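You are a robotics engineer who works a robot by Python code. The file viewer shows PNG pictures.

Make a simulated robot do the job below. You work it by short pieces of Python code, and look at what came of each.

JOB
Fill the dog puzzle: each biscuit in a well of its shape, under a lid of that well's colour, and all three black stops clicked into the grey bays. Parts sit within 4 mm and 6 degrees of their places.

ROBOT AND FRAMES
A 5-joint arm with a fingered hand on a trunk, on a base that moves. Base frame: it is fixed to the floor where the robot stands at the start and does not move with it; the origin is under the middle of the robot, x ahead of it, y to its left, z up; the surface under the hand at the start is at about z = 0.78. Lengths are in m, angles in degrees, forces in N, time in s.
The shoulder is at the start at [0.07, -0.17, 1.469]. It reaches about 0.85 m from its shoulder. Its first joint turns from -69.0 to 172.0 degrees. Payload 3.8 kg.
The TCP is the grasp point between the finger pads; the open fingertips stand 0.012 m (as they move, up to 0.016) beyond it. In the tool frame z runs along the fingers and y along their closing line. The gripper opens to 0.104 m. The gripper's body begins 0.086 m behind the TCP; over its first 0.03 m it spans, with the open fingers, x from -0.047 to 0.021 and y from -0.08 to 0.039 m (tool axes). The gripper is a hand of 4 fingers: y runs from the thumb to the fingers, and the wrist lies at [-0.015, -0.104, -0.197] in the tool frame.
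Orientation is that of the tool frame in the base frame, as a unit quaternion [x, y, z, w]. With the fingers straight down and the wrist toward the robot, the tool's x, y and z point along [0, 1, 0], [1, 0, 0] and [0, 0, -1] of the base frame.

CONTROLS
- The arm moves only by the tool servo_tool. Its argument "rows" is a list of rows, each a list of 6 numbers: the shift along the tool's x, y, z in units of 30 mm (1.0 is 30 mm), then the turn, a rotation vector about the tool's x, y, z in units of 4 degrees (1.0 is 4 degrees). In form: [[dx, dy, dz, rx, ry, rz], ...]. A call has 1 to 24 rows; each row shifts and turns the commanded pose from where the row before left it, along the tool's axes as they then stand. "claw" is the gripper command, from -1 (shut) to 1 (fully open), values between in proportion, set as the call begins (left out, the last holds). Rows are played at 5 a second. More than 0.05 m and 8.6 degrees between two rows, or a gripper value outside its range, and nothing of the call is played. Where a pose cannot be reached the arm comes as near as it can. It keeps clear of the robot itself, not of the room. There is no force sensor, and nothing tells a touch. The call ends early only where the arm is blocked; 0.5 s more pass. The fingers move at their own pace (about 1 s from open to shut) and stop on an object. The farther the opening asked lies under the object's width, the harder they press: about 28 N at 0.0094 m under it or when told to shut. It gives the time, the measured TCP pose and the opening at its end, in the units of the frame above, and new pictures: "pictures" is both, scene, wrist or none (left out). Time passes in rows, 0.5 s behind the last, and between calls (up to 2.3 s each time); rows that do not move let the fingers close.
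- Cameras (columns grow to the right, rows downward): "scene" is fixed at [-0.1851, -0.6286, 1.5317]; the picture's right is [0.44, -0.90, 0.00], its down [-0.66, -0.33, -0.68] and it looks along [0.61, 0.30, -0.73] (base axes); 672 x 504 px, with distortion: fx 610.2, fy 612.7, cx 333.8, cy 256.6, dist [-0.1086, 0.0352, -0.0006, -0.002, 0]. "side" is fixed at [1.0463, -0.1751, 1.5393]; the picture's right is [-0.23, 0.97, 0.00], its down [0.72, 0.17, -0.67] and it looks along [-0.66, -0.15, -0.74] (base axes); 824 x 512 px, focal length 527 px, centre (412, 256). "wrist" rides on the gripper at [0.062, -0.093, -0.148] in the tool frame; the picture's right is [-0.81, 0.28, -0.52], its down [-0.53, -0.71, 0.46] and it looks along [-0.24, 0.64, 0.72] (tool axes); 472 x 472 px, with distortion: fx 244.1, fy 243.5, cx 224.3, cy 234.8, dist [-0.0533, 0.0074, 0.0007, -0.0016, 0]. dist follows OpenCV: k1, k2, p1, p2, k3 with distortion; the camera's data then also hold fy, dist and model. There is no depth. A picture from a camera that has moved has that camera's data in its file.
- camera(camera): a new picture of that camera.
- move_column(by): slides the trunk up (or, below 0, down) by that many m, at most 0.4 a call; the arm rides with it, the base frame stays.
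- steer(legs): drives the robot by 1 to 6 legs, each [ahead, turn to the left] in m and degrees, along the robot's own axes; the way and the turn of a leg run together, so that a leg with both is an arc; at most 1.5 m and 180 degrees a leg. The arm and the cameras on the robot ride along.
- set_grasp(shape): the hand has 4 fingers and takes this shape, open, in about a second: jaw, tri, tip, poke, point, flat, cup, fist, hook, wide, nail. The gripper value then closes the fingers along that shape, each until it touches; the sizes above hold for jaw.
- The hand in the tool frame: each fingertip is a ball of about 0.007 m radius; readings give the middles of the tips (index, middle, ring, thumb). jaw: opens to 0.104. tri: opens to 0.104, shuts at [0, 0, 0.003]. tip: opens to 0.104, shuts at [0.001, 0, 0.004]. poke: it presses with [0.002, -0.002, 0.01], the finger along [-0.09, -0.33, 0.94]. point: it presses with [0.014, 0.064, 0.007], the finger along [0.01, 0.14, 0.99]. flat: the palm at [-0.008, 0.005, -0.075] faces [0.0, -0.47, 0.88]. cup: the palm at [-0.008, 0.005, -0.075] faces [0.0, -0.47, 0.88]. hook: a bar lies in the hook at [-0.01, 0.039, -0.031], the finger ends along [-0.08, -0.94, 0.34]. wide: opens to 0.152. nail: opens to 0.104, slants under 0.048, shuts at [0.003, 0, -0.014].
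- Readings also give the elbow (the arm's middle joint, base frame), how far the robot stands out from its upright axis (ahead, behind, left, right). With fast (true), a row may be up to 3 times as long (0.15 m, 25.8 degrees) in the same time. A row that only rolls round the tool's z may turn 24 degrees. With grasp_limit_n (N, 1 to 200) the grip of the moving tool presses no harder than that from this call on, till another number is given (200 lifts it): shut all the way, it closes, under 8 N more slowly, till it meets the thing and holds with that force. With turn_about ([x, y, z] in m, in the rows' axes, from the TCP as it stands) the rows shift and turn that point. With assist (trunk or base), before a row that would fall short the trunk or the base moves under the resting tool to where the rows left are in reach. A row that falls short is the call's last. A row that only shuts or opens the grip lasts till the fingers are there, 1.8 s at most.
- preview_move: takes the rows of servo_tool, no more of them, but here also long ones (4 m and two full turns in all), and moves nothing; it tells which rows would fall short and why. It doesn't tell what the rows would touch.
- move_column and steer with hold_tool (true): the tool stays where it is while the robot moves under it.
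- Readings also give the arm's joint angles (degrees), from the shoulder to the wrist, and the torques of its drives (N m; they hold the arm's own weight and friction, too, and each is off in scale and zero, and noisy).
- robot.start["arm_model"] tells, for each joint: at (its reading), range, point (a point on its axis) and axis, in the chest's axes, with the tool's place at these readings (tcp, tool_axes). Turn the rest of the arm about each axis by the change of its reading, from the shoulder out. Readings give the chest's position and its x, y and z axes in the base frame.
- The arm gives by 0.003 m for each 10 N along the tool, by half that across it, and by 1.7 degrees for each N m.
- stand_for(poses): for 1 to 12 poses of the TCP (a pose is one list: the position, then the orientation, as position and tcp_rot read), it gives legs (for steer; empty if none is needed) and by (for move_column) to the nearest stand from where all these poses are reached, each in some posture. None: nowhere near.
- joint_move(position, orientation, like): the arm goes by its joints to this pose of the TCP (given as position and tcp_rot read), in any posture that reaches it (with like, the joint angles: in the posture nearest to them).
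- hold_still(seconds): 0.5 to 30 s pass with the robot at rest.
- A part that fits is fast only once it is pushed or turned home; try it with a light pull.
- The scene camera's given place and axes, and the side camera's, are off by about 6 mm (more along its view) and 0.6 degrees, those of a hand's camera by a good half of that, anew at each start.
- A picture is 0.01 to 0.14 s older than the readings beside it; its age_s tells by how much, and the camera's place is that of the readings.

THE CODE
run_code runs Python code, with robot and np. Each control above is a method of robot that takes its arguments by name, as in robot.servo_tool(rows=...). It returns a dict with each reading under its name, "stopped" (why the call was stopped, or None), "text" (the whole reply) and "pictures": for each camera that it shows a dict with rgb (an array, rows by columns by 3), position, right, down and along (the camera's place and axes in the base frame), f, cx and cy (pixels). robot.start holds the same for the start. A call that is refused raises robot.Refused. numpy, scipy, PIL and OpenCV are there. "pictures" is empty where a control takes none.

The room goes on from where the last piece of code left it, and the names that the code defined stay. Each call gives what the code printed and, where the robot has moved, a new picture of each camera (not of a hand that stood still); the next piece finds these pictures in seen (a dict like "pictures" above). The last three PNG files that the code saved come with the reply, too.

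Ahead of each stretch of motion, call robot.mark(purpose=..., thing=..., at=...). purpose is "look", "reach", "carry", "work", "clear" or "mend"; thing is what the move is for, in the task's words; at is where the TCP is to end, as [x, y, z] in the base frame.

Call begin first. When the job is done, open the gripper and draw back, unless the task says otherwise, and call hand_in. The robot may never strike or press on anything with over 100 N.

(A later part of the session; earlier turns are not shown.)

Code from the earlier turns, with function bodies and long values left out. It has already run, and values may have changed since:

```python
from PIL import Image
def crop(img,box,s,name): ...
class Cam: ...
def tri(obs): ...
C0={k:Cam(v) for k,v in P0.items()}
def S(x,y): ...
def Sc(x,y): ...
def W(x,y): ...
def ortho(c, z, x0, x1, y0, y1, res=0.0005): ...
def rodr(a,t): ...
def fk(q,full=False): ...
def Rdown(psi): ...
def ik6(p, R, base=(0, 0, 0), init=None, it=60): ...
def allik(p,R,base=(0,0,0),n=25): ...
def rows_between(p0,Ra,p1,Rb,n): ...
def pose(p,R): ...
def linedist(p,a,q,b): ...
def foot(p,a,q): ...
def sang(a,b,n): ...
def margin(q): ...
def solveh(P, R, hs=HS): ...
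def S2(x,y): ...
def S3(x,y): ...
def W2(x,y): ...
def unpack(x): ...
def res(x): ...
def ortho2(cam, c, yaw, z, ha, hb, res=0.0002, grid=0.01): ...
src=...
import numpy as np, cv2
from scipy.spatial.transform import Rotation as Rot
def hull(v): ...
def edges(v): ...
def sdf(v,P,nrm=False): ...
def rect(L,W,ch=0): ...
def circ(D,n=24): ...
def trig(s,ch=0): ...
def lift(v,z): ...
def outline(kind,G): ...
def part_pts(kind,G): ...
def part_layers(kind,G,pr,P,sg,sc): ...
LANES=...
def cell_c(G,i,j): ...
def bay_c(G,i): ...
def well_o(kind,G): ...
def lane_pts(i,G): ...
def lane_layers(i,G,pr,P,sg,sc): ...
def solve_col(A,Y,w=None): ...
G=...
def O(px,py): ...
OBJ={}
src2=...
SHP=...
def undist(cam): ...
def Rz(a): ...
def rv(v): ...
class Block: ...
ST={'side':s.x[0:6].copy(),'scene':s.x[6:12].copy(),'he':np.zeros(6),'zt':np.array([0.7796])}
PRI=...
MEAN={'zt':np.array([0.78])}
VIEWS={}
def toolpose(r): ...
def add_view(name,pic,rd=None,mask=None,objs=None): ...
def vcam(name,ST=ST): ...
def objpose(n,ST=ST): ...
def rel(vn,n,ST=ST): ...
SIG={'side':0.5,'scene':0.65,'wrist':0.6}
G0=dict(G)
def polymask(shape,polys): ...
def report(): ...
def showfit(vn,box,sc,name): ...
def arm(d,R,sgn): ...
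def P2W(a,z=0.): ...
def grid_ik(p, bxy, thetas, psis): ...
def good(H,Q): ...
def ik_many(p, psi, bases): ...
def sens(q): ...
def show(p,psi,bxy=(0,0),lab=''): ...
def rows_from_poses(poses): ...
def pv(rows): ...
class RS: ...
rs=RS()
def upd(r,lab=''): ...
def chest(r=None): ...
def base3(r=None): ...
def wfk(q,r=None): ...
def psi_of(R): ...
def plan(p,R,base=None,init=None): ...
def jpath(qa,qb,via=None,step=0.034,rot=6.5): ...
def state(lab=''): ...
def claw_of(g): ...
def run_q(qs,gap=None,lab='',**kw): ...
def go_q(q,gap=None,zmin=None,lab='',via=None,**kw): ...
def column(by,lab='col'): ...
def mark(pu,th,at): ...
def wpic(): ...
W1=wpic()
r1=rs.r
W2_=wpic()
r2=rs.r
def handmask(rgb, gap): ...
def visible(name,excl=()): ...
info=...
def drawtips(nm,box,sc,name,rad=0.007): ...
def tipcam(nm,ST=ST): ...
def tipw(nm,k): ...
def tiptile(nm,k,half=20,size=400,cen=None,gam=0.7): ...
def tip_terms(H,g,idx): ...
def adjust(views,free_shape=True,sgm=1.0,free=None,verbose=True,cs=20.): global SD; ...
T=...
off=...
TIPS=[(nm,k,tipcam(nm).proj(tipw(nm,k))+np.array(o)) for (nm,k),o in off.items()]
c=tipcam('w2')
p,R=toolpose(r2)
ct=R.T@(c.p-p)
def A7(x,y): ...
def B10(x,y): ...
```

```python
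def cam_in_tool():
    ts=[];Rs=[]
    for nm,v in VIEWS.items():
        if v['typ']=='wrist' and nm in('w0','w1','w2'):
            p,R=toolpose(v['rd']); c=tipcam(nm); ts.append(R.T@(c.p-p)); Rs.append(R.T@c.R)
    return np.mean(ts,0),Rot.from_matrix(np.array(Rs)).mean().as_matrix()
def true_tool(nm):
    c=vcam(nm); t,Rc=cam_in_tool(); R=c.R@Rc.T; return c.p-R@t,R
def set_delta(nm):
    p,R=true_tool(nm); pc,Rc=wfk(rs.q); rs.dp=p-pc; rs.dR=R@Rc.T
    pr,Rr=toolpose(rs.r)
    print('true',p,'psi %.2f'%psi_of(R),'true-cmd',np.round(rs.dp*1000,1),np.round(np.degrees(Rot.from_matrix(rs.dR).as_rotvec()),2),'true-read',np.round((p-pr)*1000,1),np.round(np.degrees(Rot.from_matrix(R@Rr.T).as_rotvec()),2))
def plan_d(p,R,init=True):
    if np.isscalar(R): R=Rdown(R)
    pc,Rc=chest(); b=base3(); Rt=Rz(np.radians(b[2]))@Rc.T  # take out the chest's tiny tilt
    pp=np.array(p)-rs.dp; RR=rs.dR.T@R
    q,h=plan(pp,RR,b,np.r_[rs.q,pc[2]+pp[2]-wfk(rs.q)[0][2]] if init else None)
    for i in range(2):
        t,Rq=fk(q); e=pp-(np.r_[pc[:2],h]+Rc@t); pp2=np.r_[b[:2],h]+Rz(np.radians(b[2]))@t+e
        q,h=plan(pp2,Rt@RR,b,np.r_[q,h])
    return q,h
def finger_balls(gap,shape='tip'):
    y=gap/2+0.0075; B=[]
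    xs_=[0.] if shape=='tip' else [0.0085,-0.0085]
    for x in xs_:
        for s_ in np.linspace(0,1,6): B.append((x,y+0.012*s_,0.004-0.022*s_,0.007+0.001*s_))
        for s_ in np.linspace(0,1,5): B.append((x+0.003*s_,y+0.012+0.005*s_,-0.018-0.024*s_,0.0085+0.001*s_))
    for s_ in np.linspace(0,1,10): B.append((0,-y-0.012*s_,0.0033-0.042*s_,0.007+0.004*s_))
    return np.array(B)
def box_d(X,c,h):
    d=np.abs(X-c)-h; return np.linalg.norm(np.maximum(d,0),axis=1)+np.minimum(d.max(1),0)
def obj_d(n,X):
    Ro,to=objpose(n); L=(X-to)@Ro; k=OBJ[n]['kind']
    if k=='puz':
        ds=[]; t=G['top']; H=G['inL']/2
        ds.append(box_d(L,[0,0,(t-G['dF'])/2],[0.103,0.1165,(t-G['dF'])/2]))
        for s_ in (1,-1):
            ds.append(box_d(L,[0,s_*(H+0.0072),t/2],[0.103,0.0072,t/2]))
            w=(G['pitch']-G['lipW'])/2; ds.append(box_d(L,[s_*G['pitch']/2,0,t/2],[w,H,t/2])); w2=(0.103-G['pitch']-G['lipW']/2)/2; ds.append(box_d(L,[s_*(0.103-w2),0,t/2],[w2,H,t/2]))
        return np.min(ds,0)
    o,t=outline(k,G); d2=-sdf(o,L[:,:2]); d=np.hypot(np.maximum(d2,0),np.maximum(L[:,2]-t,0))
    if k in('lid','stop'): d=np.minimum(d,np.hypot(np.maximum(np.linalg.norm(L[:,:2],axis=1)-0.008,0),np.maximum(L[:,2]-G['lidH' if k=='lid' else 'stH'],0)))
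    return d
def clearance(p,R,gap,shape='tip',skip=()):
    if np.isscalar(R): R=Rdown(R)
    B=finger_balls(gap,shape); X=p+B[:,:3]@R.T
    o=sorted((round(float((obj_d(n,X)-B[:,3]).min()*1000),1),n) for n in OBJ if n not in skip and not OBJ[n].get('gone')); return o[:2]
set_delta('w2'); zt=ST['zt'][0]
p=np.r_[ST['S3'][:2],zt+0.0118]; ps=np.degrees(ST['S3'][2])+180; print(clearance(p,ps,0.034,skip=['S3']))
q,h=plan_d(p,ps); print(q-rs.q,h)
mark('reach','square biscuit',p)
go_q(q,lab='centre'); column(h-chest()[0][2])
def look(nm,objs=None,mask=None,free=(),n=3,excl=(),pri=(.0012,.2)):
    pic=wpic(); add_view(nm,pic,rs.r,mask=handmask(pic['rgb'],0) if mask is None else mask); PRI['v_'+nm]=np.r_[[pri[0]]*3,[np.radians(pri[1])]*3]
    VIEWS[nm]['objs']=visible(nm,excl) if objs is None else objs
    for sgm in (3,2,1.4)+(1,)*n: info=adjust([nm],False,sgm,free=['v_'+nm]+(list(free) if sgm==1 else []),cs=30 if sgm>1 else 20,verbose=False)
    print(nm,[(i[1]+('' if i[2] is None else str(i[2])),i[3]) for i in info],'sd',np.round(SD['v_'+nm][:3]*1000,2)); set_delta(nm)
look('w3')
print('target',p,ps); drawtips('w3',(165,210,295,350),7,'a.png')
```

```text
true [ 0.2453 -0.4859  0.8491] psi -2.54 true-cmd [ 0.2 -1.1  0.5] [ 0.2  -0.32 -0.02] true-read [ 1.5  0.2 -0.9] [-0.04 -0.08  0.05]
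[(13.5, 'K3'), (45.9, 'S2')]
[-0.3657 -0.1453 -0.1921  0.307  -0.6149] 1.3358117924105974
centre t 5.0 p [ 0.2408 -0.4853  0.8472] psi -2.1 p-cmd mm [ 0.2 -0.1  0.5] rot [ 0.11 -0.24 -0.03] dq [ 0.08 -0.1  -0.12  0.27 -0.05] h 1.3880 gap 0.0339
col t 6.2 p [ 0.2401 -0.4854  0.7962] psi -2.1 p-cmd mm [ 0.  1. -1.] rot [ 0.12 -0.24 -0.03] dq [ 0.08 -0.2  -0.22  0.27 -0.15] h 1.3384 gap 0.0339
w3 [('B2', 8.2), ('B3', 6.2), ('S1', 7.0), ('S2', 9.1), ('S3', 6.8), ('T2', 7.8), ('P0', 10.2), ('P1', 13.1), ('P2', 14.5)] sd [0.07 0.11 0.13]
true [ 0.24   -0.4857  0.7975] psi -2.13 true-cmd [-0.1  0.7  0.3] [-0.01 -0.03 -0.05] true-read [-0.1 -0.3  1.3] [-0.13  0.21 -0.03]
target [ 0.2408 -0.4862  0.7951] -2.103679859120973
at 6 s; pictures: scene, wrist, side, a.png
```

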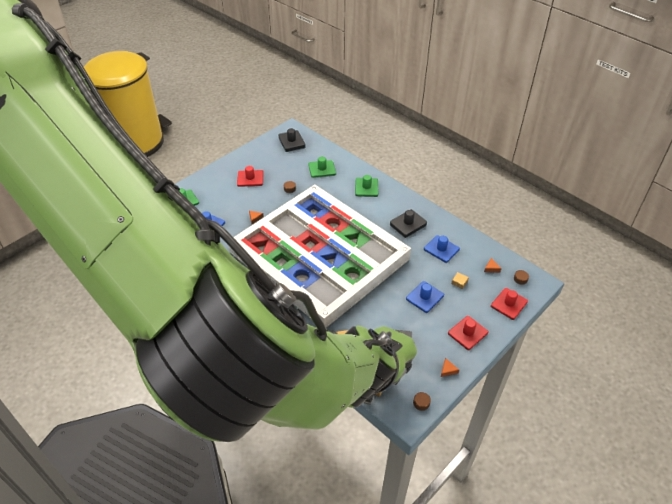

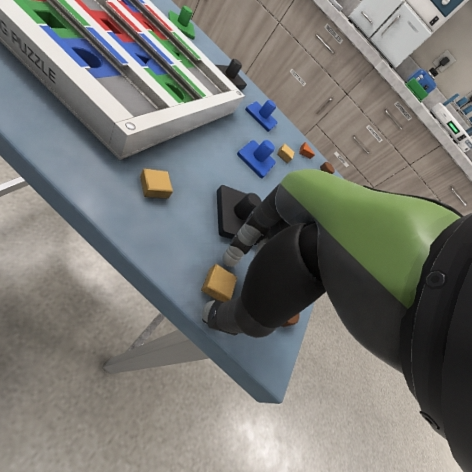

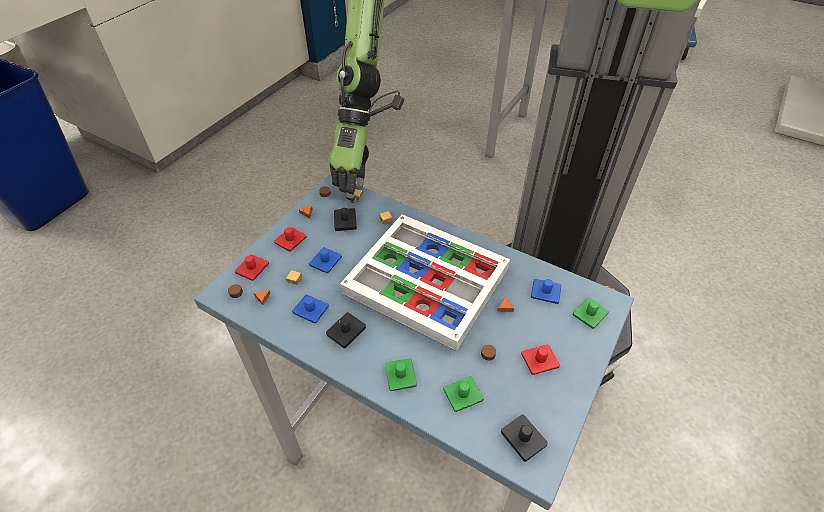

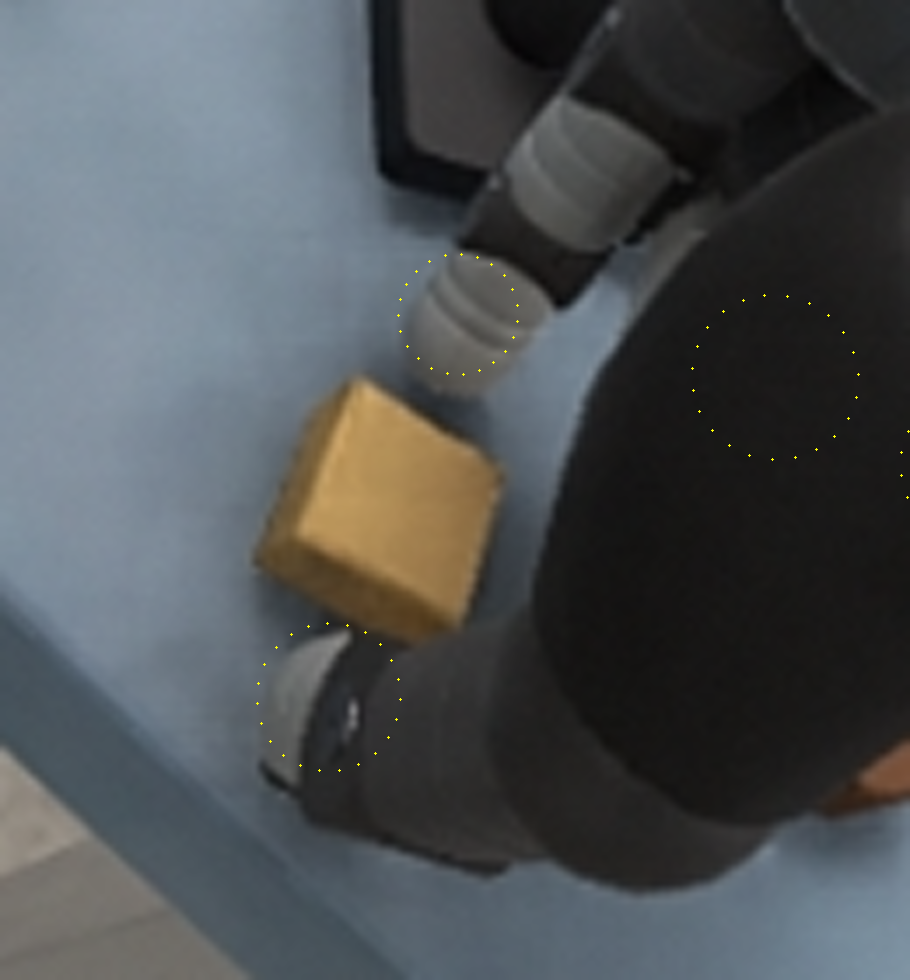

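```python
print(rs.r['text'])
p_,R_=toolpose(rs.r)
for pic in (VIEWS['w3']['cam'],Cam(seen['wrist']),Cam(wpic())): print(pic.p,R_.T@(pic.p-p_))
for nm in ('w0','w1','w2'):
    pp,RR=toolpose(VIEWS[nm]['rd']); print(nm,RR.T@(VIEWS[nm]['cam'].p-pp),np.degrees(Rot.from_matrix(RR.T@VIEWS[nm]['cam'].R).as_rotvec()))
look('w4')
print(robot.camera(camera='wrist').keys())
```

```text
t: 6.2
position: [0.2401, -0.4854, 0.7962]
tcp_rot: [0.72, 0.694, -0.001, 0.0]
finger_gap: 0.0339
shape: tip
fingertips: [[-0.0002, 0.0245, 0.0042], [-0.0081, -0.0043, -0.0476], [-0.0252, -0.007, -0.0556], [0.0004, -0.0254, 0.0032]]
joint angles: [-52.6, 64.4, 0.0, 91.3, 0.0, -2.8, 66.0]
joint torques: [-0.51, 5.76, 0.97, 1.03, 0.1, 0.33, -0.01]
elbow: [-0.0287, -0.4731, 1.2237]
trunk travel left (down, up): [-0.789, 0.151]
robot x, y, heading: [0.0003, -0.0002, 0.0]
stands out: [0.29, 0.272, 0.309, 0.562]
chest position: [-0.0007, -0.0011, 1.3384]
chest axes: [[1.0, 0.0, 0.0002], [0.0, 1.0, 0.0], [-0.0002, 0.0, 1.0]]
[ 0.1492 -0.4191  0.9438] [ 0.0627 -0.0935 -0.1476]
[ 0.1492 -0.4191  0.9438] [ 0.0627 -0.0935 -0.1476]
[ 0.1492 -0.4191  0.9438] [ 0.0627 -0.0935 -0.1476]
w0 [ 0.0641 -0.0917 -0.1486] [-33.2354  48.164  142.5606]
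w1 [ 0.0635 -0.0914 -0.1489] [-33.506   48.0546 142.6231]
w2 [ 0.0641 -0.0916 -0.1477] [-33.435   48.1512 142.3688]
w4 [('B2', 7.8), ('B3', 5.9), ('S1', 6.7), ('S2', 8.7), ('S3', 6.5), ('T2', 7.4), ('P0', 9.8), ('P1', 12.7), ('P2', 14.0)] sd [0.07 0.11 0.13]
true [ 0.24   -0.4857  0.7974] psi -2.13 true-cmd [-0.1  0.7  0.3] [-0.01 -0.03 -0.05] true-read [-0.1 -0.3  1.2] [-0.13  0.2  -0.02]
dict_keys(['stopped', 'text', 'taken', 'pictures'])
at 6 s; pictures: none, as the robot has not moved
```

```python
pp,RR=toolpose(VIEWS['w2']['rd']); HT=RR.T@(VIEWS['w2']['cam'].p-pp); HR=Rot.from_matrix(np.array([toolpose(VIEWS[n]['rd'])[1].T@VIEWS[n]['cam'].R for n in('w0','w1','w2','w3')])).mean().as_matrix()
def renom(nm):
    v=VIEWS[nm]; old=vcam(nm); p,R=toolpose(v['rd']); v['cam'].p=p+R@HT; v['cam'].R=R@HR
    ST['v_'+nm]=np.zeros(6); new=vcam(nm); ST['v_'+nm]=np.r_[old.p-new.p,Rot.from_matrix(old.R@new.R.T).as_rotvec()]
    PRI['v_'+nm]=np.r_[[.0007]*3,[np.radians(.12)]*3]
for nm in ('w0','w1','w2','w3','w4'): renom(nm)
_add=add_view
def add_view(name,pic,rd=None,mask=None,objs=None):
    _add(name,pic,rd,mask,objs); v=VIEWS[name]
    if v['typ']=='wrist':
        p,R=toolpose(rd); v['cam'].p=p+R@HT; v['cam'].R=R@HR; PRI['v_'+name]=np.r_[[.0007]*3,[np.radians(.12)]*3]
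def cam_in_tool(): x=ST['he']; return HT+HR@x[:3],rv(HR@x[3:])@HR
sn=robot.camera(camera='side')['pictures']['side']; add_view('side4',sn,rs.r,objs=[])
cs_=tipcam('side2')
for pt in ([-0.012,0.03,-0.085],[-0.015,-0.04,-0.16]):
    pa,Ra=toolpose(r2); pb,Rb=toolpose(rs.r); ua=cs_.proj(pa+Ra@pt); ub=cs_.proj(pb+Rb@pt)
    A=cv2.getRectSubPix(cv2.cvtColor(VIEWS['side2']['cam'].rgb,cv2.COLOR_RGB2GRAY).astype(np.float32),(19,19),tuple(map(float,ua)))
    gB=cv2.cvtColor(sn['rgb'],cv2.COLOR_RGB2GRAY).astype(np.float32)
    best=min((np.std(cv2.getRectSubPix(gB,(19,19),(float(ub[0]+dx),float(ub[1]+dy)))-A),dx,dy) for dx in np.arange(-1.5,1.5,.1) for dy in np.arange(-1.5,1.5,.1))
    print(ua,ub,best,'px per mm down',cs_.proj(pb+Rb@pt-[0,0,.001])-ub)
BV=['side0','scene0','w0','w1','w2','w4']
for i in range(4): adjust(BV)
for k in ['side','scene','he','zt','S3','P','v_w0','v_w1','v_w2','v_w4']: print(k,ST[k],SD[k])
print({k:round(G[k]*1000,2) for k in G}); set_delta('w4'); print(cam_in_tool()[0])
```

```text
[337.8757 144.5162] [341.9347 166.6343] (np.float32(6.3442307), np.float64(-0.09999999999999876), np.float64(-1.1999999999999997)) px per mm down [0.05   0.4094]
[345.8591  89.0577] [349.4515 113.5631] (np.float32(20.67125), np.float64(-0.6999999999999993), np.float64(-1.1999999999999997)) px per mm down [0.045  0.4517]
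step 13.2 mean rms 7.94 95
step 9.7 mean rms 7.94 95
step 9.5 mean rms 7.94 95
step 7.7 mean rms 7.94 95
side [ 0.0011  0.0021 -0.0106  0.0008  0.0018  0.0028] [0.001  0.0021 0.0007 0.0005 0.0006 0.0027]
scene [-0.0188 -0.005   0.0219 -0.0061 -0.0093  0.0064] [0.0007 0.0014 0.0007 0.0004 0.0006 0.0027]
he [-0.0013  0.0024  0.0005  0.0044  0.0104 -0.0002] [0.0003 0.0004 0.0005 0.0017 0.0016 0.0021]
zt [0.7814] [0.0005]
S3 [ 0.2407 -0.4859 -3.1773] [0.0004 0.0004 0.0033]
P [ 0.4357 -0.2904 -0.3096] [0.0006 0.0005 0.0027]
v_w0 [-0.0009  0.0006  0.0018 -0.     -0.0011 -0.0003] [0.0004 0.0004 0.0004 0.001  0.0011 0.001 ]
v_w1 [-0.0009 -0.0005  0.0011  0.0014  0.0001 -0.0013] [0.0003 0.0003 0.0004 0.001  0.0011 0.001 ]
v_w2 [ 0.0007  0.0003 -0.0018 -0.0003 -0.0018  0.001 ] [0.0003 0.0003 0.0003 0.001  0.0011 0.001 ]
v_w4 [-0.0001  0.0001 -0.0004 -0.0018  0.0014 -0.0003] [0.0003 0.0003 0.0003 0.001  0.0011 0.001 ]
{'lidL': 49.71, 'lidW': 43.83, 'lidC': 2.85, 'lidT': 4.36, 'lidH': 27.07, 'stL': 54.94, 'stW': 43.64, 'stC': 2.57, 'stT': 8.7, 'stH': 30.75, 'kD': 16.57, 'sq': 20.53, 'ci': 23.26, 'tr': 27.84, 'trC': 0.77, 'bT': 11.05, 'inL': 207.9, 'pitch': 62.42, 'cell': 50.57, 'bayW': 44.73, 'lipW': 33.33, 'chW': 44.0, 'strW': 50.73, 'strL': 48.02, 'top': 27.43, 'dF': 11.47, 'dM': 5.0, 'dW': 13.63, 'wsq': 23.64, 'wci': 27.08, 'wtr': 33.69, 'wtrO': -2.8}
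true [ 0.2398 -0.4856  0.7958] psi -2.12 true-cmd [-0.3  0.8 -1.4] [ 0.02 -0.16 -0.04] true-read [-0.3 -0.2 -0.4] [-0.1   0.08 -0.02]
[ 0.0638 -0.0933 -0.1456]
at 6 s; pictures: none, as the robot has not moved
```

```python
src=src.replace("G['chW']","G['bayW']").replace("G['dM']","0.45*G['dF']"); exec(src)
src2=src2.replace(",'dM'","").replace(",'chW'","").replace("        J=np.stack(cols,-1);","        if len(shape)==len(SHP[s.kind]): cols[2]=-(t[0]*cols[0]+t[1]*cols[1]+sum(G[k]*c for k,c in zip(shape,cols[6:])))/t[2]\n        J=np.stack(cols,-1);"); exec(src2)
for nm in ('w0','w1','w2','w3','w4'): PRI['v_'+nm]=np.r_[[.0009]*3,[np.radians(.12)]*3]
for k in('side','scene'): PRI[k]=np.r_[[.012]*3,[np.radians(.6)]*3]
for i in range(6): adjust(BV); print(G['inL'],ST['zt'])
for k in ['side','scene','he','zt','S3','P','v_w0','v_w1','v_w2','v_w4']: print(k,ST[k],SD[k])
print({k:round(G[k]*1000,2) for k in G},SD['GinL']); set_delta('w4'); print(cam_in_tool()[0])
```

```text
step 13.4 mean rms 7.97 95
0.2056238315707397 [0.783]
step 9.0 mean rms 7.93 95
0.20552752939809757 [0.783]
step 7.0 mean rms 7.93 95
0.20550320367287866 [0.7829]
step 4.3 mean rms 7.94 95
0.2054781930256426 [0.7829]
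step 2.9 mean rms 7.94 95
0.20545629604185067 [0.7829]
step 2.0 mean rms 7.94 95
0.2054396894342354 [0.7828]
side [-0.0098 -0.0033 -0.013   0.0032 -0.0024  0.0018] [0.0024 0.0024 0.0018 0.0006 0.0007 0.0029]
scene [-0.0123 -0.0044  0.0158 -0.0052 -0.0074  0.0073] [0.0015 0.0016 0.0019 0.0005 0.0006 0.0029]
he [-0.0009  0.0027  0.0023  0.0041  0.0086 -0.0002] [0.0003 0.0004 0.0006 0.0018 0.0016 0.0022]
zt [0.7828] [0.0007]
S3 [ 0.241  -0.4858 -3.1762] [0.0004 0.0004 0.0034]
P [ 0.4332 -0.2925 -0.3091] [0.0008 0.0008 0.0029]
v_w0 [-0.0015  0.0002  0.0002  0.0004 -0.0012  0.0003] [0.0004 0.0004 0.0005 0.001  0.0011 0.001 ]
v_w1 [-0.0003 -0.0008  0.0009  0.0015  0.0006 -0.001 ] [0.0004 0.0004 0.0004 0.001  0.0011 0.001 ]
v_w2 [ 0.0012  0.0002 -0.0011 -0.0002 -0.0014  0.0011] [0.0004 0.0004 0.0004 0.001  0.0011 0.001 ]
v_w4 [ 0.0004  0.0003  0.0005 -0.0025  0.0004 -0.0011] [0.0004 0.0004 0.0005 0.001  0.0011 0.0011]
{'lidL': 49.16, 'lidW': 43.35, 'lidC': 2.78, 'lidT': 4.32, 'lidH': 26.78, 'stL': 54.34, 'stW': 43.18, 'stC': 2.53, 'stT': 8.59, 'stH': 30.4, 'kD': 16.36, 'sq': 20.28, 'ci': 23.0, 'tr': 27.65, 'trC': 0.39, 'bT': 10.94, 'inL': 205.44, 'pitch': 61.89, 'cell': 49.98, 'bayW': 43.69, 'lipW': 32.86, 'chW': 44.0, 'strW': 50.03, 'strL': 47.46, 'top': 27.59, 'dF': 11.56, 'dM': 5.0, 'dW': 13.43, 'wsq': 23.55, 'wci': 26.84, 'wtr': 33.42, 'wtrO': -2.71} [0.0006]
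true [ 0.2403 -0.4855  0.7969] psi -2.17 true-cmd [ 0.2  0.9 -0.3] [-0.02 -0.21 -0.09] true-read [ 0.2 -0.1  0.7] [-0.14  0.02 -0.06]
[ 0.0629 -0.0923 -0.1443]
at 6 s; pictures: none, as the robot has not moved
```

```python
for k in G0: G0[k]=G[k]
mark('reach','square biscuit',np.r_[ST['S3'][:2],ST['zt'][0]+0.012])
column(-0.0022); print(rs.r['trunk travel left (down, up)'],rs.r['elbow'])
look('w5')
def grip(gap,limit=None,n=1,lab='grip'):
    kw={} if limit is None else dict(grasp_limit_n=limit)
    r=upd(robot.servo_tool(rows=[[0,0,0,0,0,0]]*n,claw=claw_of(gap),**kw),lab); state(lab); print(r['fingertips'][0],r['fingertips'][1],r['fingertips'][3])
z=true_tool('w5')[0][2]-ST['zt'][0]; print('tcp over table',z)
if z<0.013:
    grip(0.012,8)
    pic=wpic(); add_view('w6',pic,rs.r,objs=[]); drawtips('w6',(165,210,295,350),7,'a.png')
```

```text
col t 6.9 p [ 0.2406 -0.4869  0.7925] psi -2.1 p-cmd mm [-0.  -2.  -0.3] rot [ 0.1  -0.25 -0.03] dq [ 0.08 -0.2  -0.22  0.27 -0.15] h 1.3343 gap 0.0339
[-0.787, 0.153] [-0.0271, -0.4781, 1.2226]
w5 [('B2', 7.8), ('B3', 6.3), ('S1', 7.3), ('S2', 9.0), ('S3', 6.7), ('T2', 7.0), ('P0', 9.8), ('P1', 12.5), ('P2', 13.5)] sd [0.07 0.11 0.12]
true [ 0.2409 -0.4857  0.7941] psi -2.15 true-cmd [ 0.3 -0.8  1.3] [-0.03 -0.16 -0.07] true-read [0.3 1.2 1.6] [-0.13  0.09 -0.04]
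tcp over table 0.011220000856117962
grip t 8.2 p [ 0.2405 -0.4868  0.7926] psi -2.1 p-cmd mm [ 0.  -2.  -0.4] rot [ 0.1  -0.25 -0.03] dq [ 0.18 -0.2  -0.22  0.27 -0.15] h 1.3344 gap 0.0168
[0.0007, 0.0129, 0.004] [-0.009, -0.0035, -0.0518] [0.0004, -0.0177, 0.0034]
at 8 s; pictures: scene, wrist, side, a.png
```

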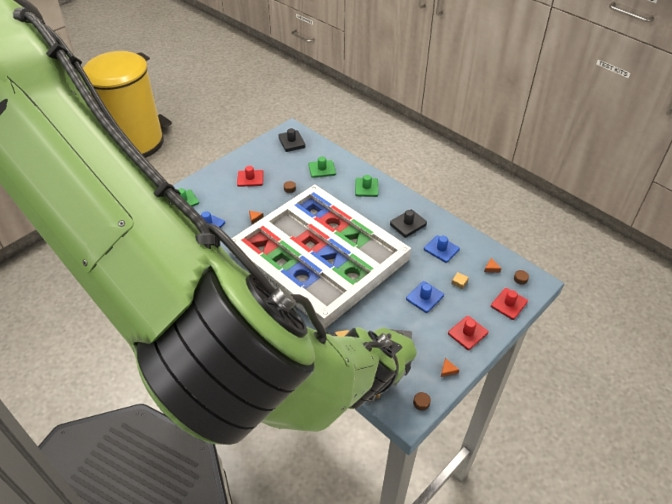

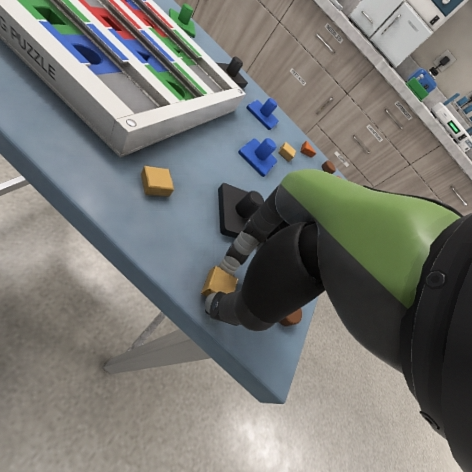

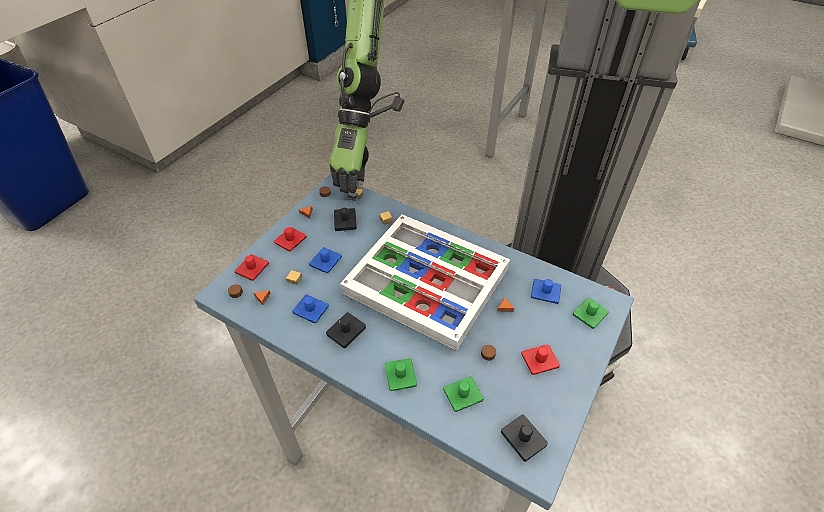

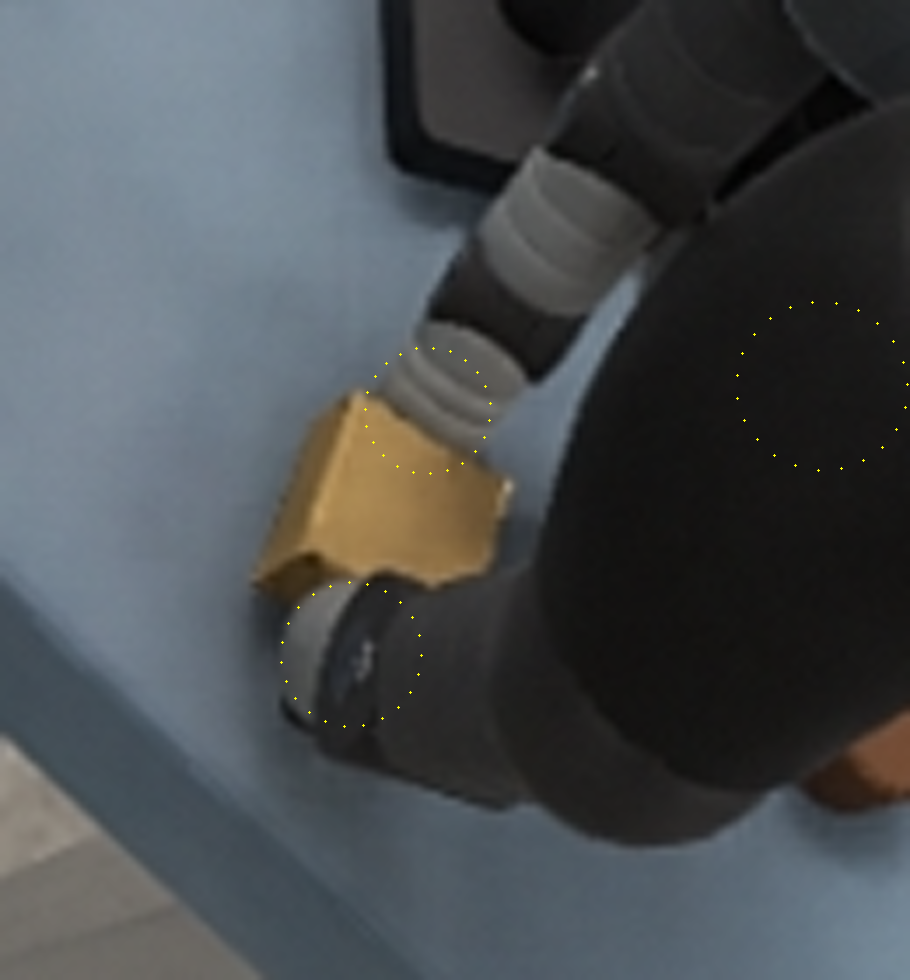

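```python
def toolcam(c):
    c2=c.copy(); c2.p,c2.R=cam_in_tool(); return c2
def tip_balls(ft,shape):
    B=[]
    for k in ([0] if shape=='tip' else [0,1]):
        a=np.array(ft[k])
        for s_ in np.linspace(0,1,8): B.append(np.r_[a+np.array([0,0.013,-0.022])*s_,0.007+0.001*s_])
        for s_ in np.linspace(0,1,6): B.append(np.r_[a+[0.003*s_,0.013+0.007*s_,-0.022-0.024*s_],0.0085+0.001*s_])
    a=np.array(ft[3])
    for s_ in np.linspace(0,1,14): B.append(np.r_[a+np.array([0,-0.012,-0.042])*s_,0.0072+0.005*min(1,s_*2)*0.5+0.002*s_])
    return np.array(B)
def handmask(rgb,gap=None,rd=None,pad=0.0008):
    rd=rd or rs.r; c=toolcam(C0['wrist']); m=polymask(rgb.shape,[[(472,150),(295,160),(272,178),(262,215),(250,245),(240,270),(238,292),(240,335),(275,345),(330,305),(380,380),(410,472),(472,472)]]).astype(np.uint8)
    t=np.linspace(0,2*np.pi,16)[:,None]
    for b in tip_balls(rd['fingertips'],rd['shape']):
        d=b[:3]-c.p; d/=np.linalg.norm(d); a=np.cross(d,[0,0,1]); a/=np.linalg.norm(a); bb=np.cross(d,a)
        cv2.fillConvexPoly(m,np.round(c.proj(b[:3]+(b[3]+pad)*(np.cos(t)*a+np.sin(t)*bb))*16).astype(np.int32),1,shift=4)
    return m>0
def fit_held(rgb,kind,t0,R0_,sig=(.003,.0015,.0006,2,2,15),mask=None,show=None):
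    # pose of the held part in the tool frame
    c=toolcam(C0['wrist']); c.rgb=rgb; mask=handmask(rgb) if mask is None else mask; x=np.zeros(6); sg_=np.r_[sig[:3],np.radians(sig[3:])]
    piv=np.array([0,0,0.004])
    def T(x): Rx=rv(x[3:]); Ro=Rx@R0_; to=piv+Rx@(t0-piv)+x[:3]; return Ro,to
    def RC(x): Ro,to=T(x); return c.R.T@Ro,c.R.T@(to-c.p)
    for sgm in (3,2,2,1.5,1.5,1,1,1,1,1,1):
        R,t=RC(x); b=Block(c,kind,R,t,G,None,mask,pad=0.004); Hl,gl=b.lin(R,t,G,0.6*sgm,())
        D=[]
        for j in range(6): d=np.zeros(6); d[j]=1e-6; R2,t2=RC(x+d); D.append(np.r_[t2-t,Rot.from_matrix(R2@R.T).as_rotvec()]/1e-6)
        D=np.array(D).T; H=D.T@Hl@D/4+np.diag(1/sg_**2); d=np.linalg.solve(H,D.T@gl/4-x/sg_**2); x+=d
    Ro,to=T(x); sd=np.sqrt(np.diag(np.linalg.inv(H)))
    print('held',kind,'t mm',np.round(to*1000,2),'change',np.round(x[:3]*1000,2),np.round(np.degrees(x[3:]),2),'sd',np.round(sd[:3]*1000,2),np.round(np.degrees(sd[3:]),2),'rms %.1f'%b.rms)
    if show: Image.fromarray(draw_held(rgb,kind,to,Ro,mask)).save(show)
    return to,Ro
def wire(im,c,X,box,sc,col,close=True):
    X=np.asarray(X); X=np.vstack([X,X[:1]]) if close else X
    X=np.vstack([np.linspace(a,b,5) for a,b in zip(X[:-1],X[1:])])
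    uv=((c.proj(X)-box[:2]+0.5)*sc-0.5)*16; cv2.polylines(im,[np.round(uv).astype(np.int32)],False,col,1,cv2.LINE_AA,4)
def draw_held(rgb,kind,to,Ro,mask=None,box=None,sc=None):
    big=kind in('lid','stop'); box=np.array(box or ((150,215,290,355) if big else (180,240,270,330))); sc=sc or (5 if big else 7); c=toolcam(C0['wrist'])
    im=rgb.copy()
    if mask is not None: im[mask]=(im[mask]*0.7+[40,0,40]).astype(np.uint8)
    im=cv2.resize(im[box[1]:box[3],box[0]:box[2]],None,fx=sc,fy=sc,interpolation=cv2.INTER_CUBIC); o,t=outline(kind,G)
    wire(im,c,lift(o,t)@Ro.T+to,box,sc,(0,255,255)); wire(im,c,lift(o,0)@Ro.T+to,box,sc,(255,255,255))
    if big: wire(im,c,lift(circ(G['kD']),G['lidH' if kind=='lid' else 'stH'])@Ro.T+to,box,sc,(0,255,255))
    return im
def in_tool(n,p,R): Ro,to=objpose(n); return R.T@(to-p),R.T@Ro
pT,RT=true_tool('w5'); t0,R0h=in_tool('S3',pT,RT); print(t0)
t0[1]=-0.0024
ta,Ra_=fit_held(VIEWS['w6']['cam'].rgb,'sq',t0,R0h,sig=(.003,.003,.0002,.3,.3,15),show='a.png')
OBJ['S3']['gone']=True
mark('carry','square biscuit',P2W(cell_c(G,0,1),0.028))
column(0.03)
pic=wpic(); add_view('w7',pic,rs.r,objs=[])
tb,Rb_=fit_held(pic['rgb'],'sq',ta,Ra_,sig=(.002,.002,.0008,4,4,10),show='b.png'); print(rs.r['fingertips'])
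```

```text
[-0.      0.0001  0.0112]
held sq t mm [ 0.58 -1.91 11.23] change [0.72 0.5  0.01] [ 0.06 -0.11 -2.56] sd [0.22 0.29 0.2 ] [0.29 0.29 0.56] rms 7.1
col t 9.3 p [ 0.2403 -0.4871  0.8223] psi -1.9 p-cmd mm [ 0.6 -0.7  0.8] rot [ 0.24 -0.1   0.13] dq [-0.22  0.3   0.08  0.17  0.45] h 1.3632 gap 0.0154
held sq t mm [ 0.16 -2.35 11.63] change [-0.44  0.18  0.6 ] [ 5.05 -0.07  0.73] sd [0.3  0.44 0.64] [0.7  0.8  0.39] rms 5.7
[[-0.0003, 0.013, 0.0045], [-0.0083, -0.0023, -0.0577], [-0.0255, -0.0029, -0.0659], [0.0004, -0.0177, 0.0034]]
at 9 s; pictures: scene, wrist, side, a.png, b.png
```

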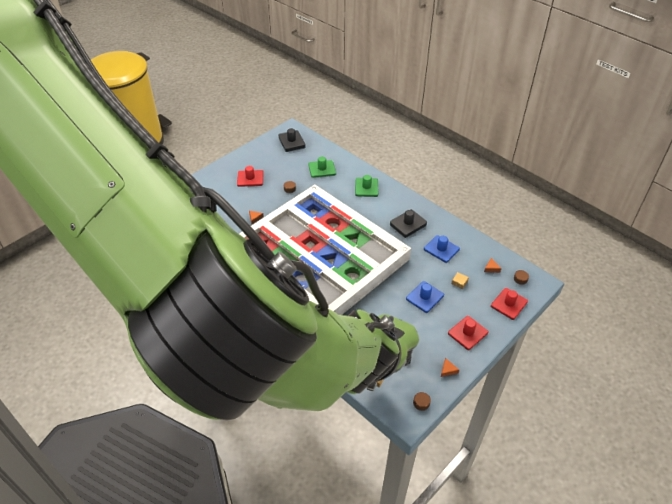

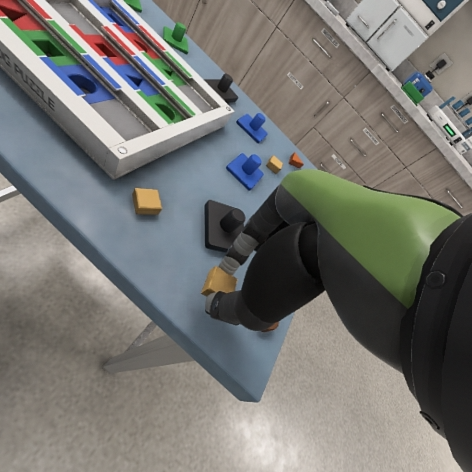

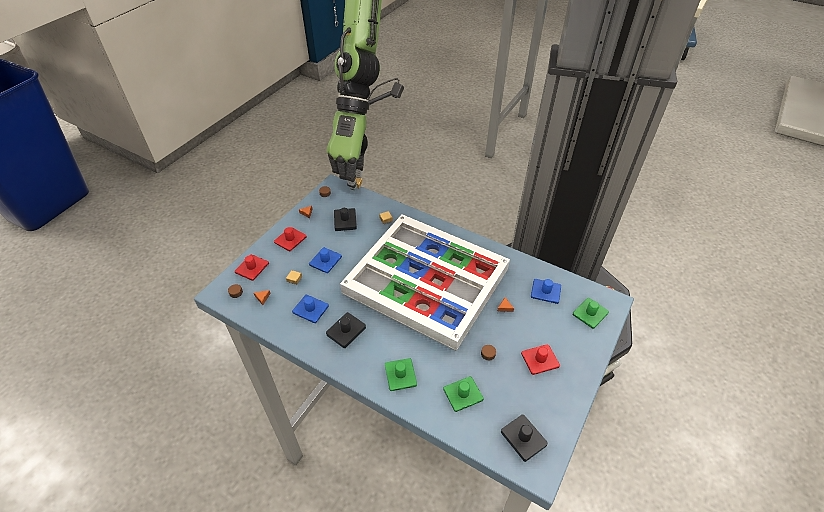

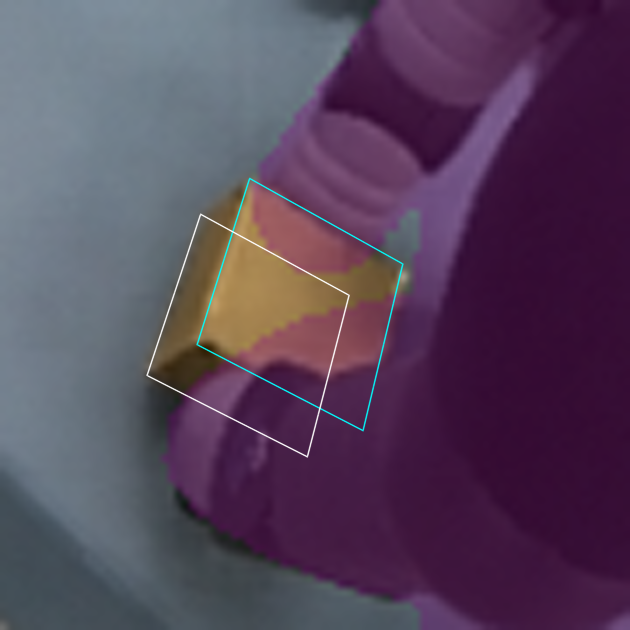

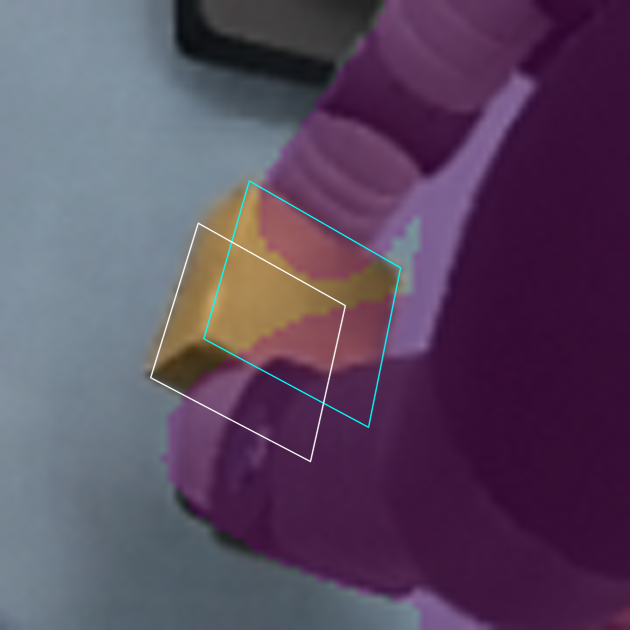

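```python
def tip_balls(ft,shape,which='all'):
    B=[]
    if which in('all','fingers'):
      for k in ([0] if shape=='tip' else [0,1]):
        a=np.array(ft[k])
        for s_ in np.linspace(0,1,8): B.append(np.r_[a+np.array([0,0.013,-0.022])*s_,0.007+0.001*s_])
        for s_ in np.linspace(0,1,6): B.append(np.r_[a+[0.003*s_,0.013+0.007*s_,-0.022-0.024*s_],0.0085+0.001*s_])
    a=np.array(ft[3])
    for s_ in np.linspace(0,1,14): B.append(np.r_[a+np.array([-0.001,-0.0175,-0.042])*s_,0.0070+0.002*min(1,s_*2.5)])
    return np.array(B)
def handmask(rgb,gap=None,rd=None,pad=0.0008,which='all'):
    rd=rd or rs.r; c=toolcam(C0['wrist']); m=polymask(rgb.shape,[[(472,150),(295,160),(272,178),(268,215),(250,248),(242,270),(238,292),(240,335),(275,345),(330,305),(380,380),(410,472),(472,472)]]).astype(np.uint8)
    t=np.linspace(0,2*np.pi,16)[:,None]
    for b in tip_balls(rd['fingertips'],rd['shape'],which):
        d=b[:3]-c.p; d/=np.linalg.norm(d); a=np.cross(d,[0,0,1]); a/=np.linalg.norm(a); bb=np.cross(d,a)
        cv2.fillConvexPoly(m,np.round(c.proj(b[:3]+(b[3]+pad)*(np.cos(t)*a+np.sin(t)*bb))*16).astype(np.int32),1,shift=4)
    return m>0
def chroma(rgb,k=0.3):
    f=rgb.astype(float); m=f.mean(-1,keepdims=True); return (f-m)*1.5+k*m+80
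_fh=fit_held
def fit_bis(rgb,kind,t0,R0_,sig,show=None):
    m=handmask(rgb,which='thumb',pad=0.0005); to,Ro=_fh(chroma(rgb),kind,t0,R0_,sig,m)
    if show: Image.fromarray(draw_held(rgb,kind,to,Ro,m)).save(show)
    return to,Ro
tb,Rb_=fit_bis(VIEWS['w7']['cam'].rgb,'sq',ta,Ra_,(.002,.002,.0008,4,4,10),'b.png')
rs.held=dict(kind='sq',t=tb,R=Rb_)
def held_pts():
    if not rs.held: return np.zeros((0,4))
    o,t=outline(rs.held['kind'],G); o=np.vstack([np.linspace(a,b,4) for a,b in zip(o,np.roll(o,-1,0))]+[o*0.5,[[0,0]]])
    X=lift(o,0)@rs.held['R'].T+rs.held['t']; return np.c_[X,np.zeros(len(X))]
def path_clear(qs,gap,dh=0.,skip=()):
    B=np.vstack([finger_balls(gap,rs.r['shape']),held_pts(),[[-0.01,0,-0.055,0.02],[-0.028,0,-0.055,0.02],[-0.028,0.03,-0.045,0.012],[-0.01,0.03,-0.045,0.012]]]); X=[]
    qq_=np.vstack([np.linspace(a,b,4,endpoint=False) for a,b in zip(qs[:-1],qs[1:])]+[qs[-1]])
    for q in qq_: p,R=wfk(q); X.append(p+[0,0,dh]+B[:,:3]@R.T)
    X=np.vstack(X); r=np.tile(B[:,3],len(qq_))
    o=[((X[:,2]-r-ST['zt'][0]).min(),'table')]+[((obj_d(n,X)-r).min(),n) for n in OBJ if n not in skip and not OBJ[n].get('gone')]
    return min(o)
def tool_for(to_w,yaw_w,hz=0.5):
    # tool pose (upright) that puts the held part's middle at to_w (its bottom's height), with that yaw
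    h=rs.held; ax=Rdown(0)@h['R']; y0=np.degrees(np.arctan2(ax[1,0]-ax[0,1],ax[0,0]+ax[1,1])); R=Rdown(yaw_w-y0)
    t=outline(h['kind'],G)[1]; mid=h['t']+h['R']@[0,0,t*hz]
    return np.array(to_w)+[0,0,t*hz]-R@mid,yaw_w-y0
def near(a,ref,per): return a+per*np.round((ref-a)/per)
def well_pose(i,j,lift_=0.):
    k=LANES[i]['wells'][j]; c=cell_c(G,i,j)+([G['wtrO'],0] if k=='tr' else 0); return P2W(c,G['top']-G['dF']+lift_)
yP=np.degrees(ST['P'][2]); LDIR=yP+90
p,ps=tool_for(well_pose(0,1),yP); ps=near(ps,LDIR,90); p=well_pose(0,1)+[0,0,0.0113]; print(p,ps,clearance(p+[0,0,.001],ps,0.026))
rs.dp=np.zeros(3); rs.dR=np.eye(3)
q,h=plan(p,ps); qs=jpath(rs.q,q); print(q,h,len(qs),path_clear(qs,0.02)); print([round(wfk(x)[0][2],3) for x in qs])
```

```text
held sq t mm [ 0.27 -2.1  11.89] change [-0.55  0.16  0.79] [3.04 1.28 2.14] sd [0.31 0.46 0.65] [0.9  0.89 0.51] rms 6.4
[ 0.3827 -0.2473  0.8102] 71.7134598932561 [(1.3, 'P'), (80.1, 'T1')]
[-46.2958 125.989  120.049   14.9051  68.2251] 1.1261413206834792 17 (np.float64(0.025996312453125392), 'table')
[np.float64(0.822), np.float64(0.827), np.float64(0.841), np.float64(0.859), np.float64(0.878), np.float64(0.897), np.float64(0.916), np.float64(0.935), np.float64(0.954), np.float64(0.973), np.float64(0.99), np.float64(1.005), np.float64(1.019), np.float64(1.032), np.float64(1.041), np.float64(1.046), np.float64(1.047)]
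at 9 s; pictures: b.png
```

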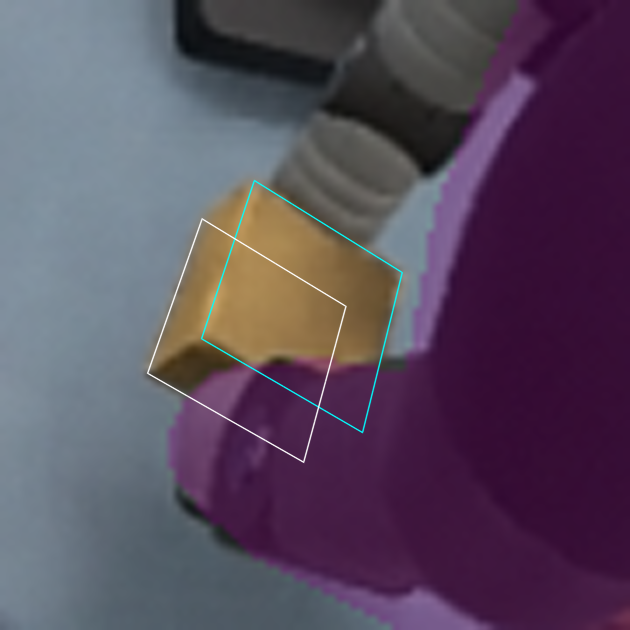

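```python
def heldmask(rgb):
    m=handmask(rgb,pad=0.0015)
    if rs.held:
        c=toolcam(C0['wrist']); X=part_pts(rs.held['kind'],G)@rs.held['R'].T+rs.held['t']; mm=np.zeros(m.shape,np.uint8)
        cv2.fillConvexPoly(mm,np.round(hull(c.proj(X))).astype(np.int32),1); m|=cv2.dilate(mm,np.ones((9,9)))>0
    return m
def look(nm,objs=None,mask=None,free=(),n=2,excl=(),pri=(.001,.15),quiet=False):
    pic=wpic(); add_view(nm,pic,rs.r,mask=heldmask(pic['rgb']) if mask is None else mask); PRI['v_'+nm]=np.r_[[pri[0]]*3,[np.radians(pri[1])]*3]
    VIEWS[nm]['objs']=visible(nm,excl) if objs is None else objs
    for sgm in (3,2,1.4)+(1,)*n: info=adjust([nm],False,sgm,free=['v_'+nm]+(list(free) if sgm==1 else []),cs=30 if sgm>1 else 20,verbose=False)
    print(nm,' '.join('%s:%.0f'%(i[1]+('' if i[2] is None else str(i[2])),i[3]) for i in info),'sd',np.round(SD['v_'+nm][:3]*1000,2)); set_delta(nm); return pic['rgb']
mark('carry','square biscuit',p)
run_q(qs,gap=0.017,lab='over well'); print(rs.r['fingertips'])
look('w8')
column(h+0.025-chest()[0][2]); print(rs.r['fingertips'])
rgb=look('w9')
tb,Rb_=fit_bis(rgb,'sq',tb+[0,0.001,0],Rb_,(.002,.002,.0008,4,4,10),'b.png')
crop(rgb,(60,130,330,400),4,'a.png')
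```

```text
over well t 12.9 p [ 0.3845 -0.2478  1.0478] psi 71.7 p-cmd mm [ 1.8 -1.8  0.3] rot [ 0.21 -0.03 -0.02] dq [ 0.1  -0.09 -0.05  0.29 -0.13] h 1.3635 gap 0.0183
[[0.0012, 0.0136, 0.0037], [-0.0081, -0.0031, -0.0561], [-0.0259, -0.0061, -0.0633], [0.0012, -0.0195, 0.0034]]
w8 K2:6 G2:5 G3:6 B1:6 T1:8 P0:10 P1:10 P2:10 sd [0.27 0.27 0.16]
true [ 0.3814 -0.2486  1.0471] psi 71.85 true-cmd [-1.3 -2.6 -0.4] [ 0.16 -0.09  0.14] true-read [-3.1 -0.8 -0.7] [-0.05 -0.06  0.15]
col t 15.9 p [ 0.3837 -0.2465  0.8382] psi 71.7 p-cmd mm [-0.9 -0.9  1. ] rot [ 0.21 -0.03 -0.02] dq [ 0.1  -0.19 -0.15  0.29 -0.13] h 1.1532 gap 0.0175
[[-0.0001, 0.0143, 0.0041], [-0.0079, -0.0022, -0.0508], [-0.0246, -0.0063, -0.0592], [0.0012, -0.0195, 0.0034]]
w9 G3:8 B1:7 P0:15 P1:10 P2:12 sd [0.08 0.12 0.12]
true [ 0.3824 -0.2483  0.8375] psi 71.75 true-cmd [-2.3 -2.7  0.2] [ 0.2  -0.08  0.04] true-read [-1.3 -1.8 -0.7] [-0.02 -0.05  0.05]
held sq t mm [ 0.31 -1.99 11.76] change [-0.56 -0.95 -0.09] [-0.02  3.56  5.78] sd [0.38 0.54 0.71] [1.77 1.64 0.84] rms 10.0
at 16 s; pictures: scene, wrist, side, b.png, a.png
```

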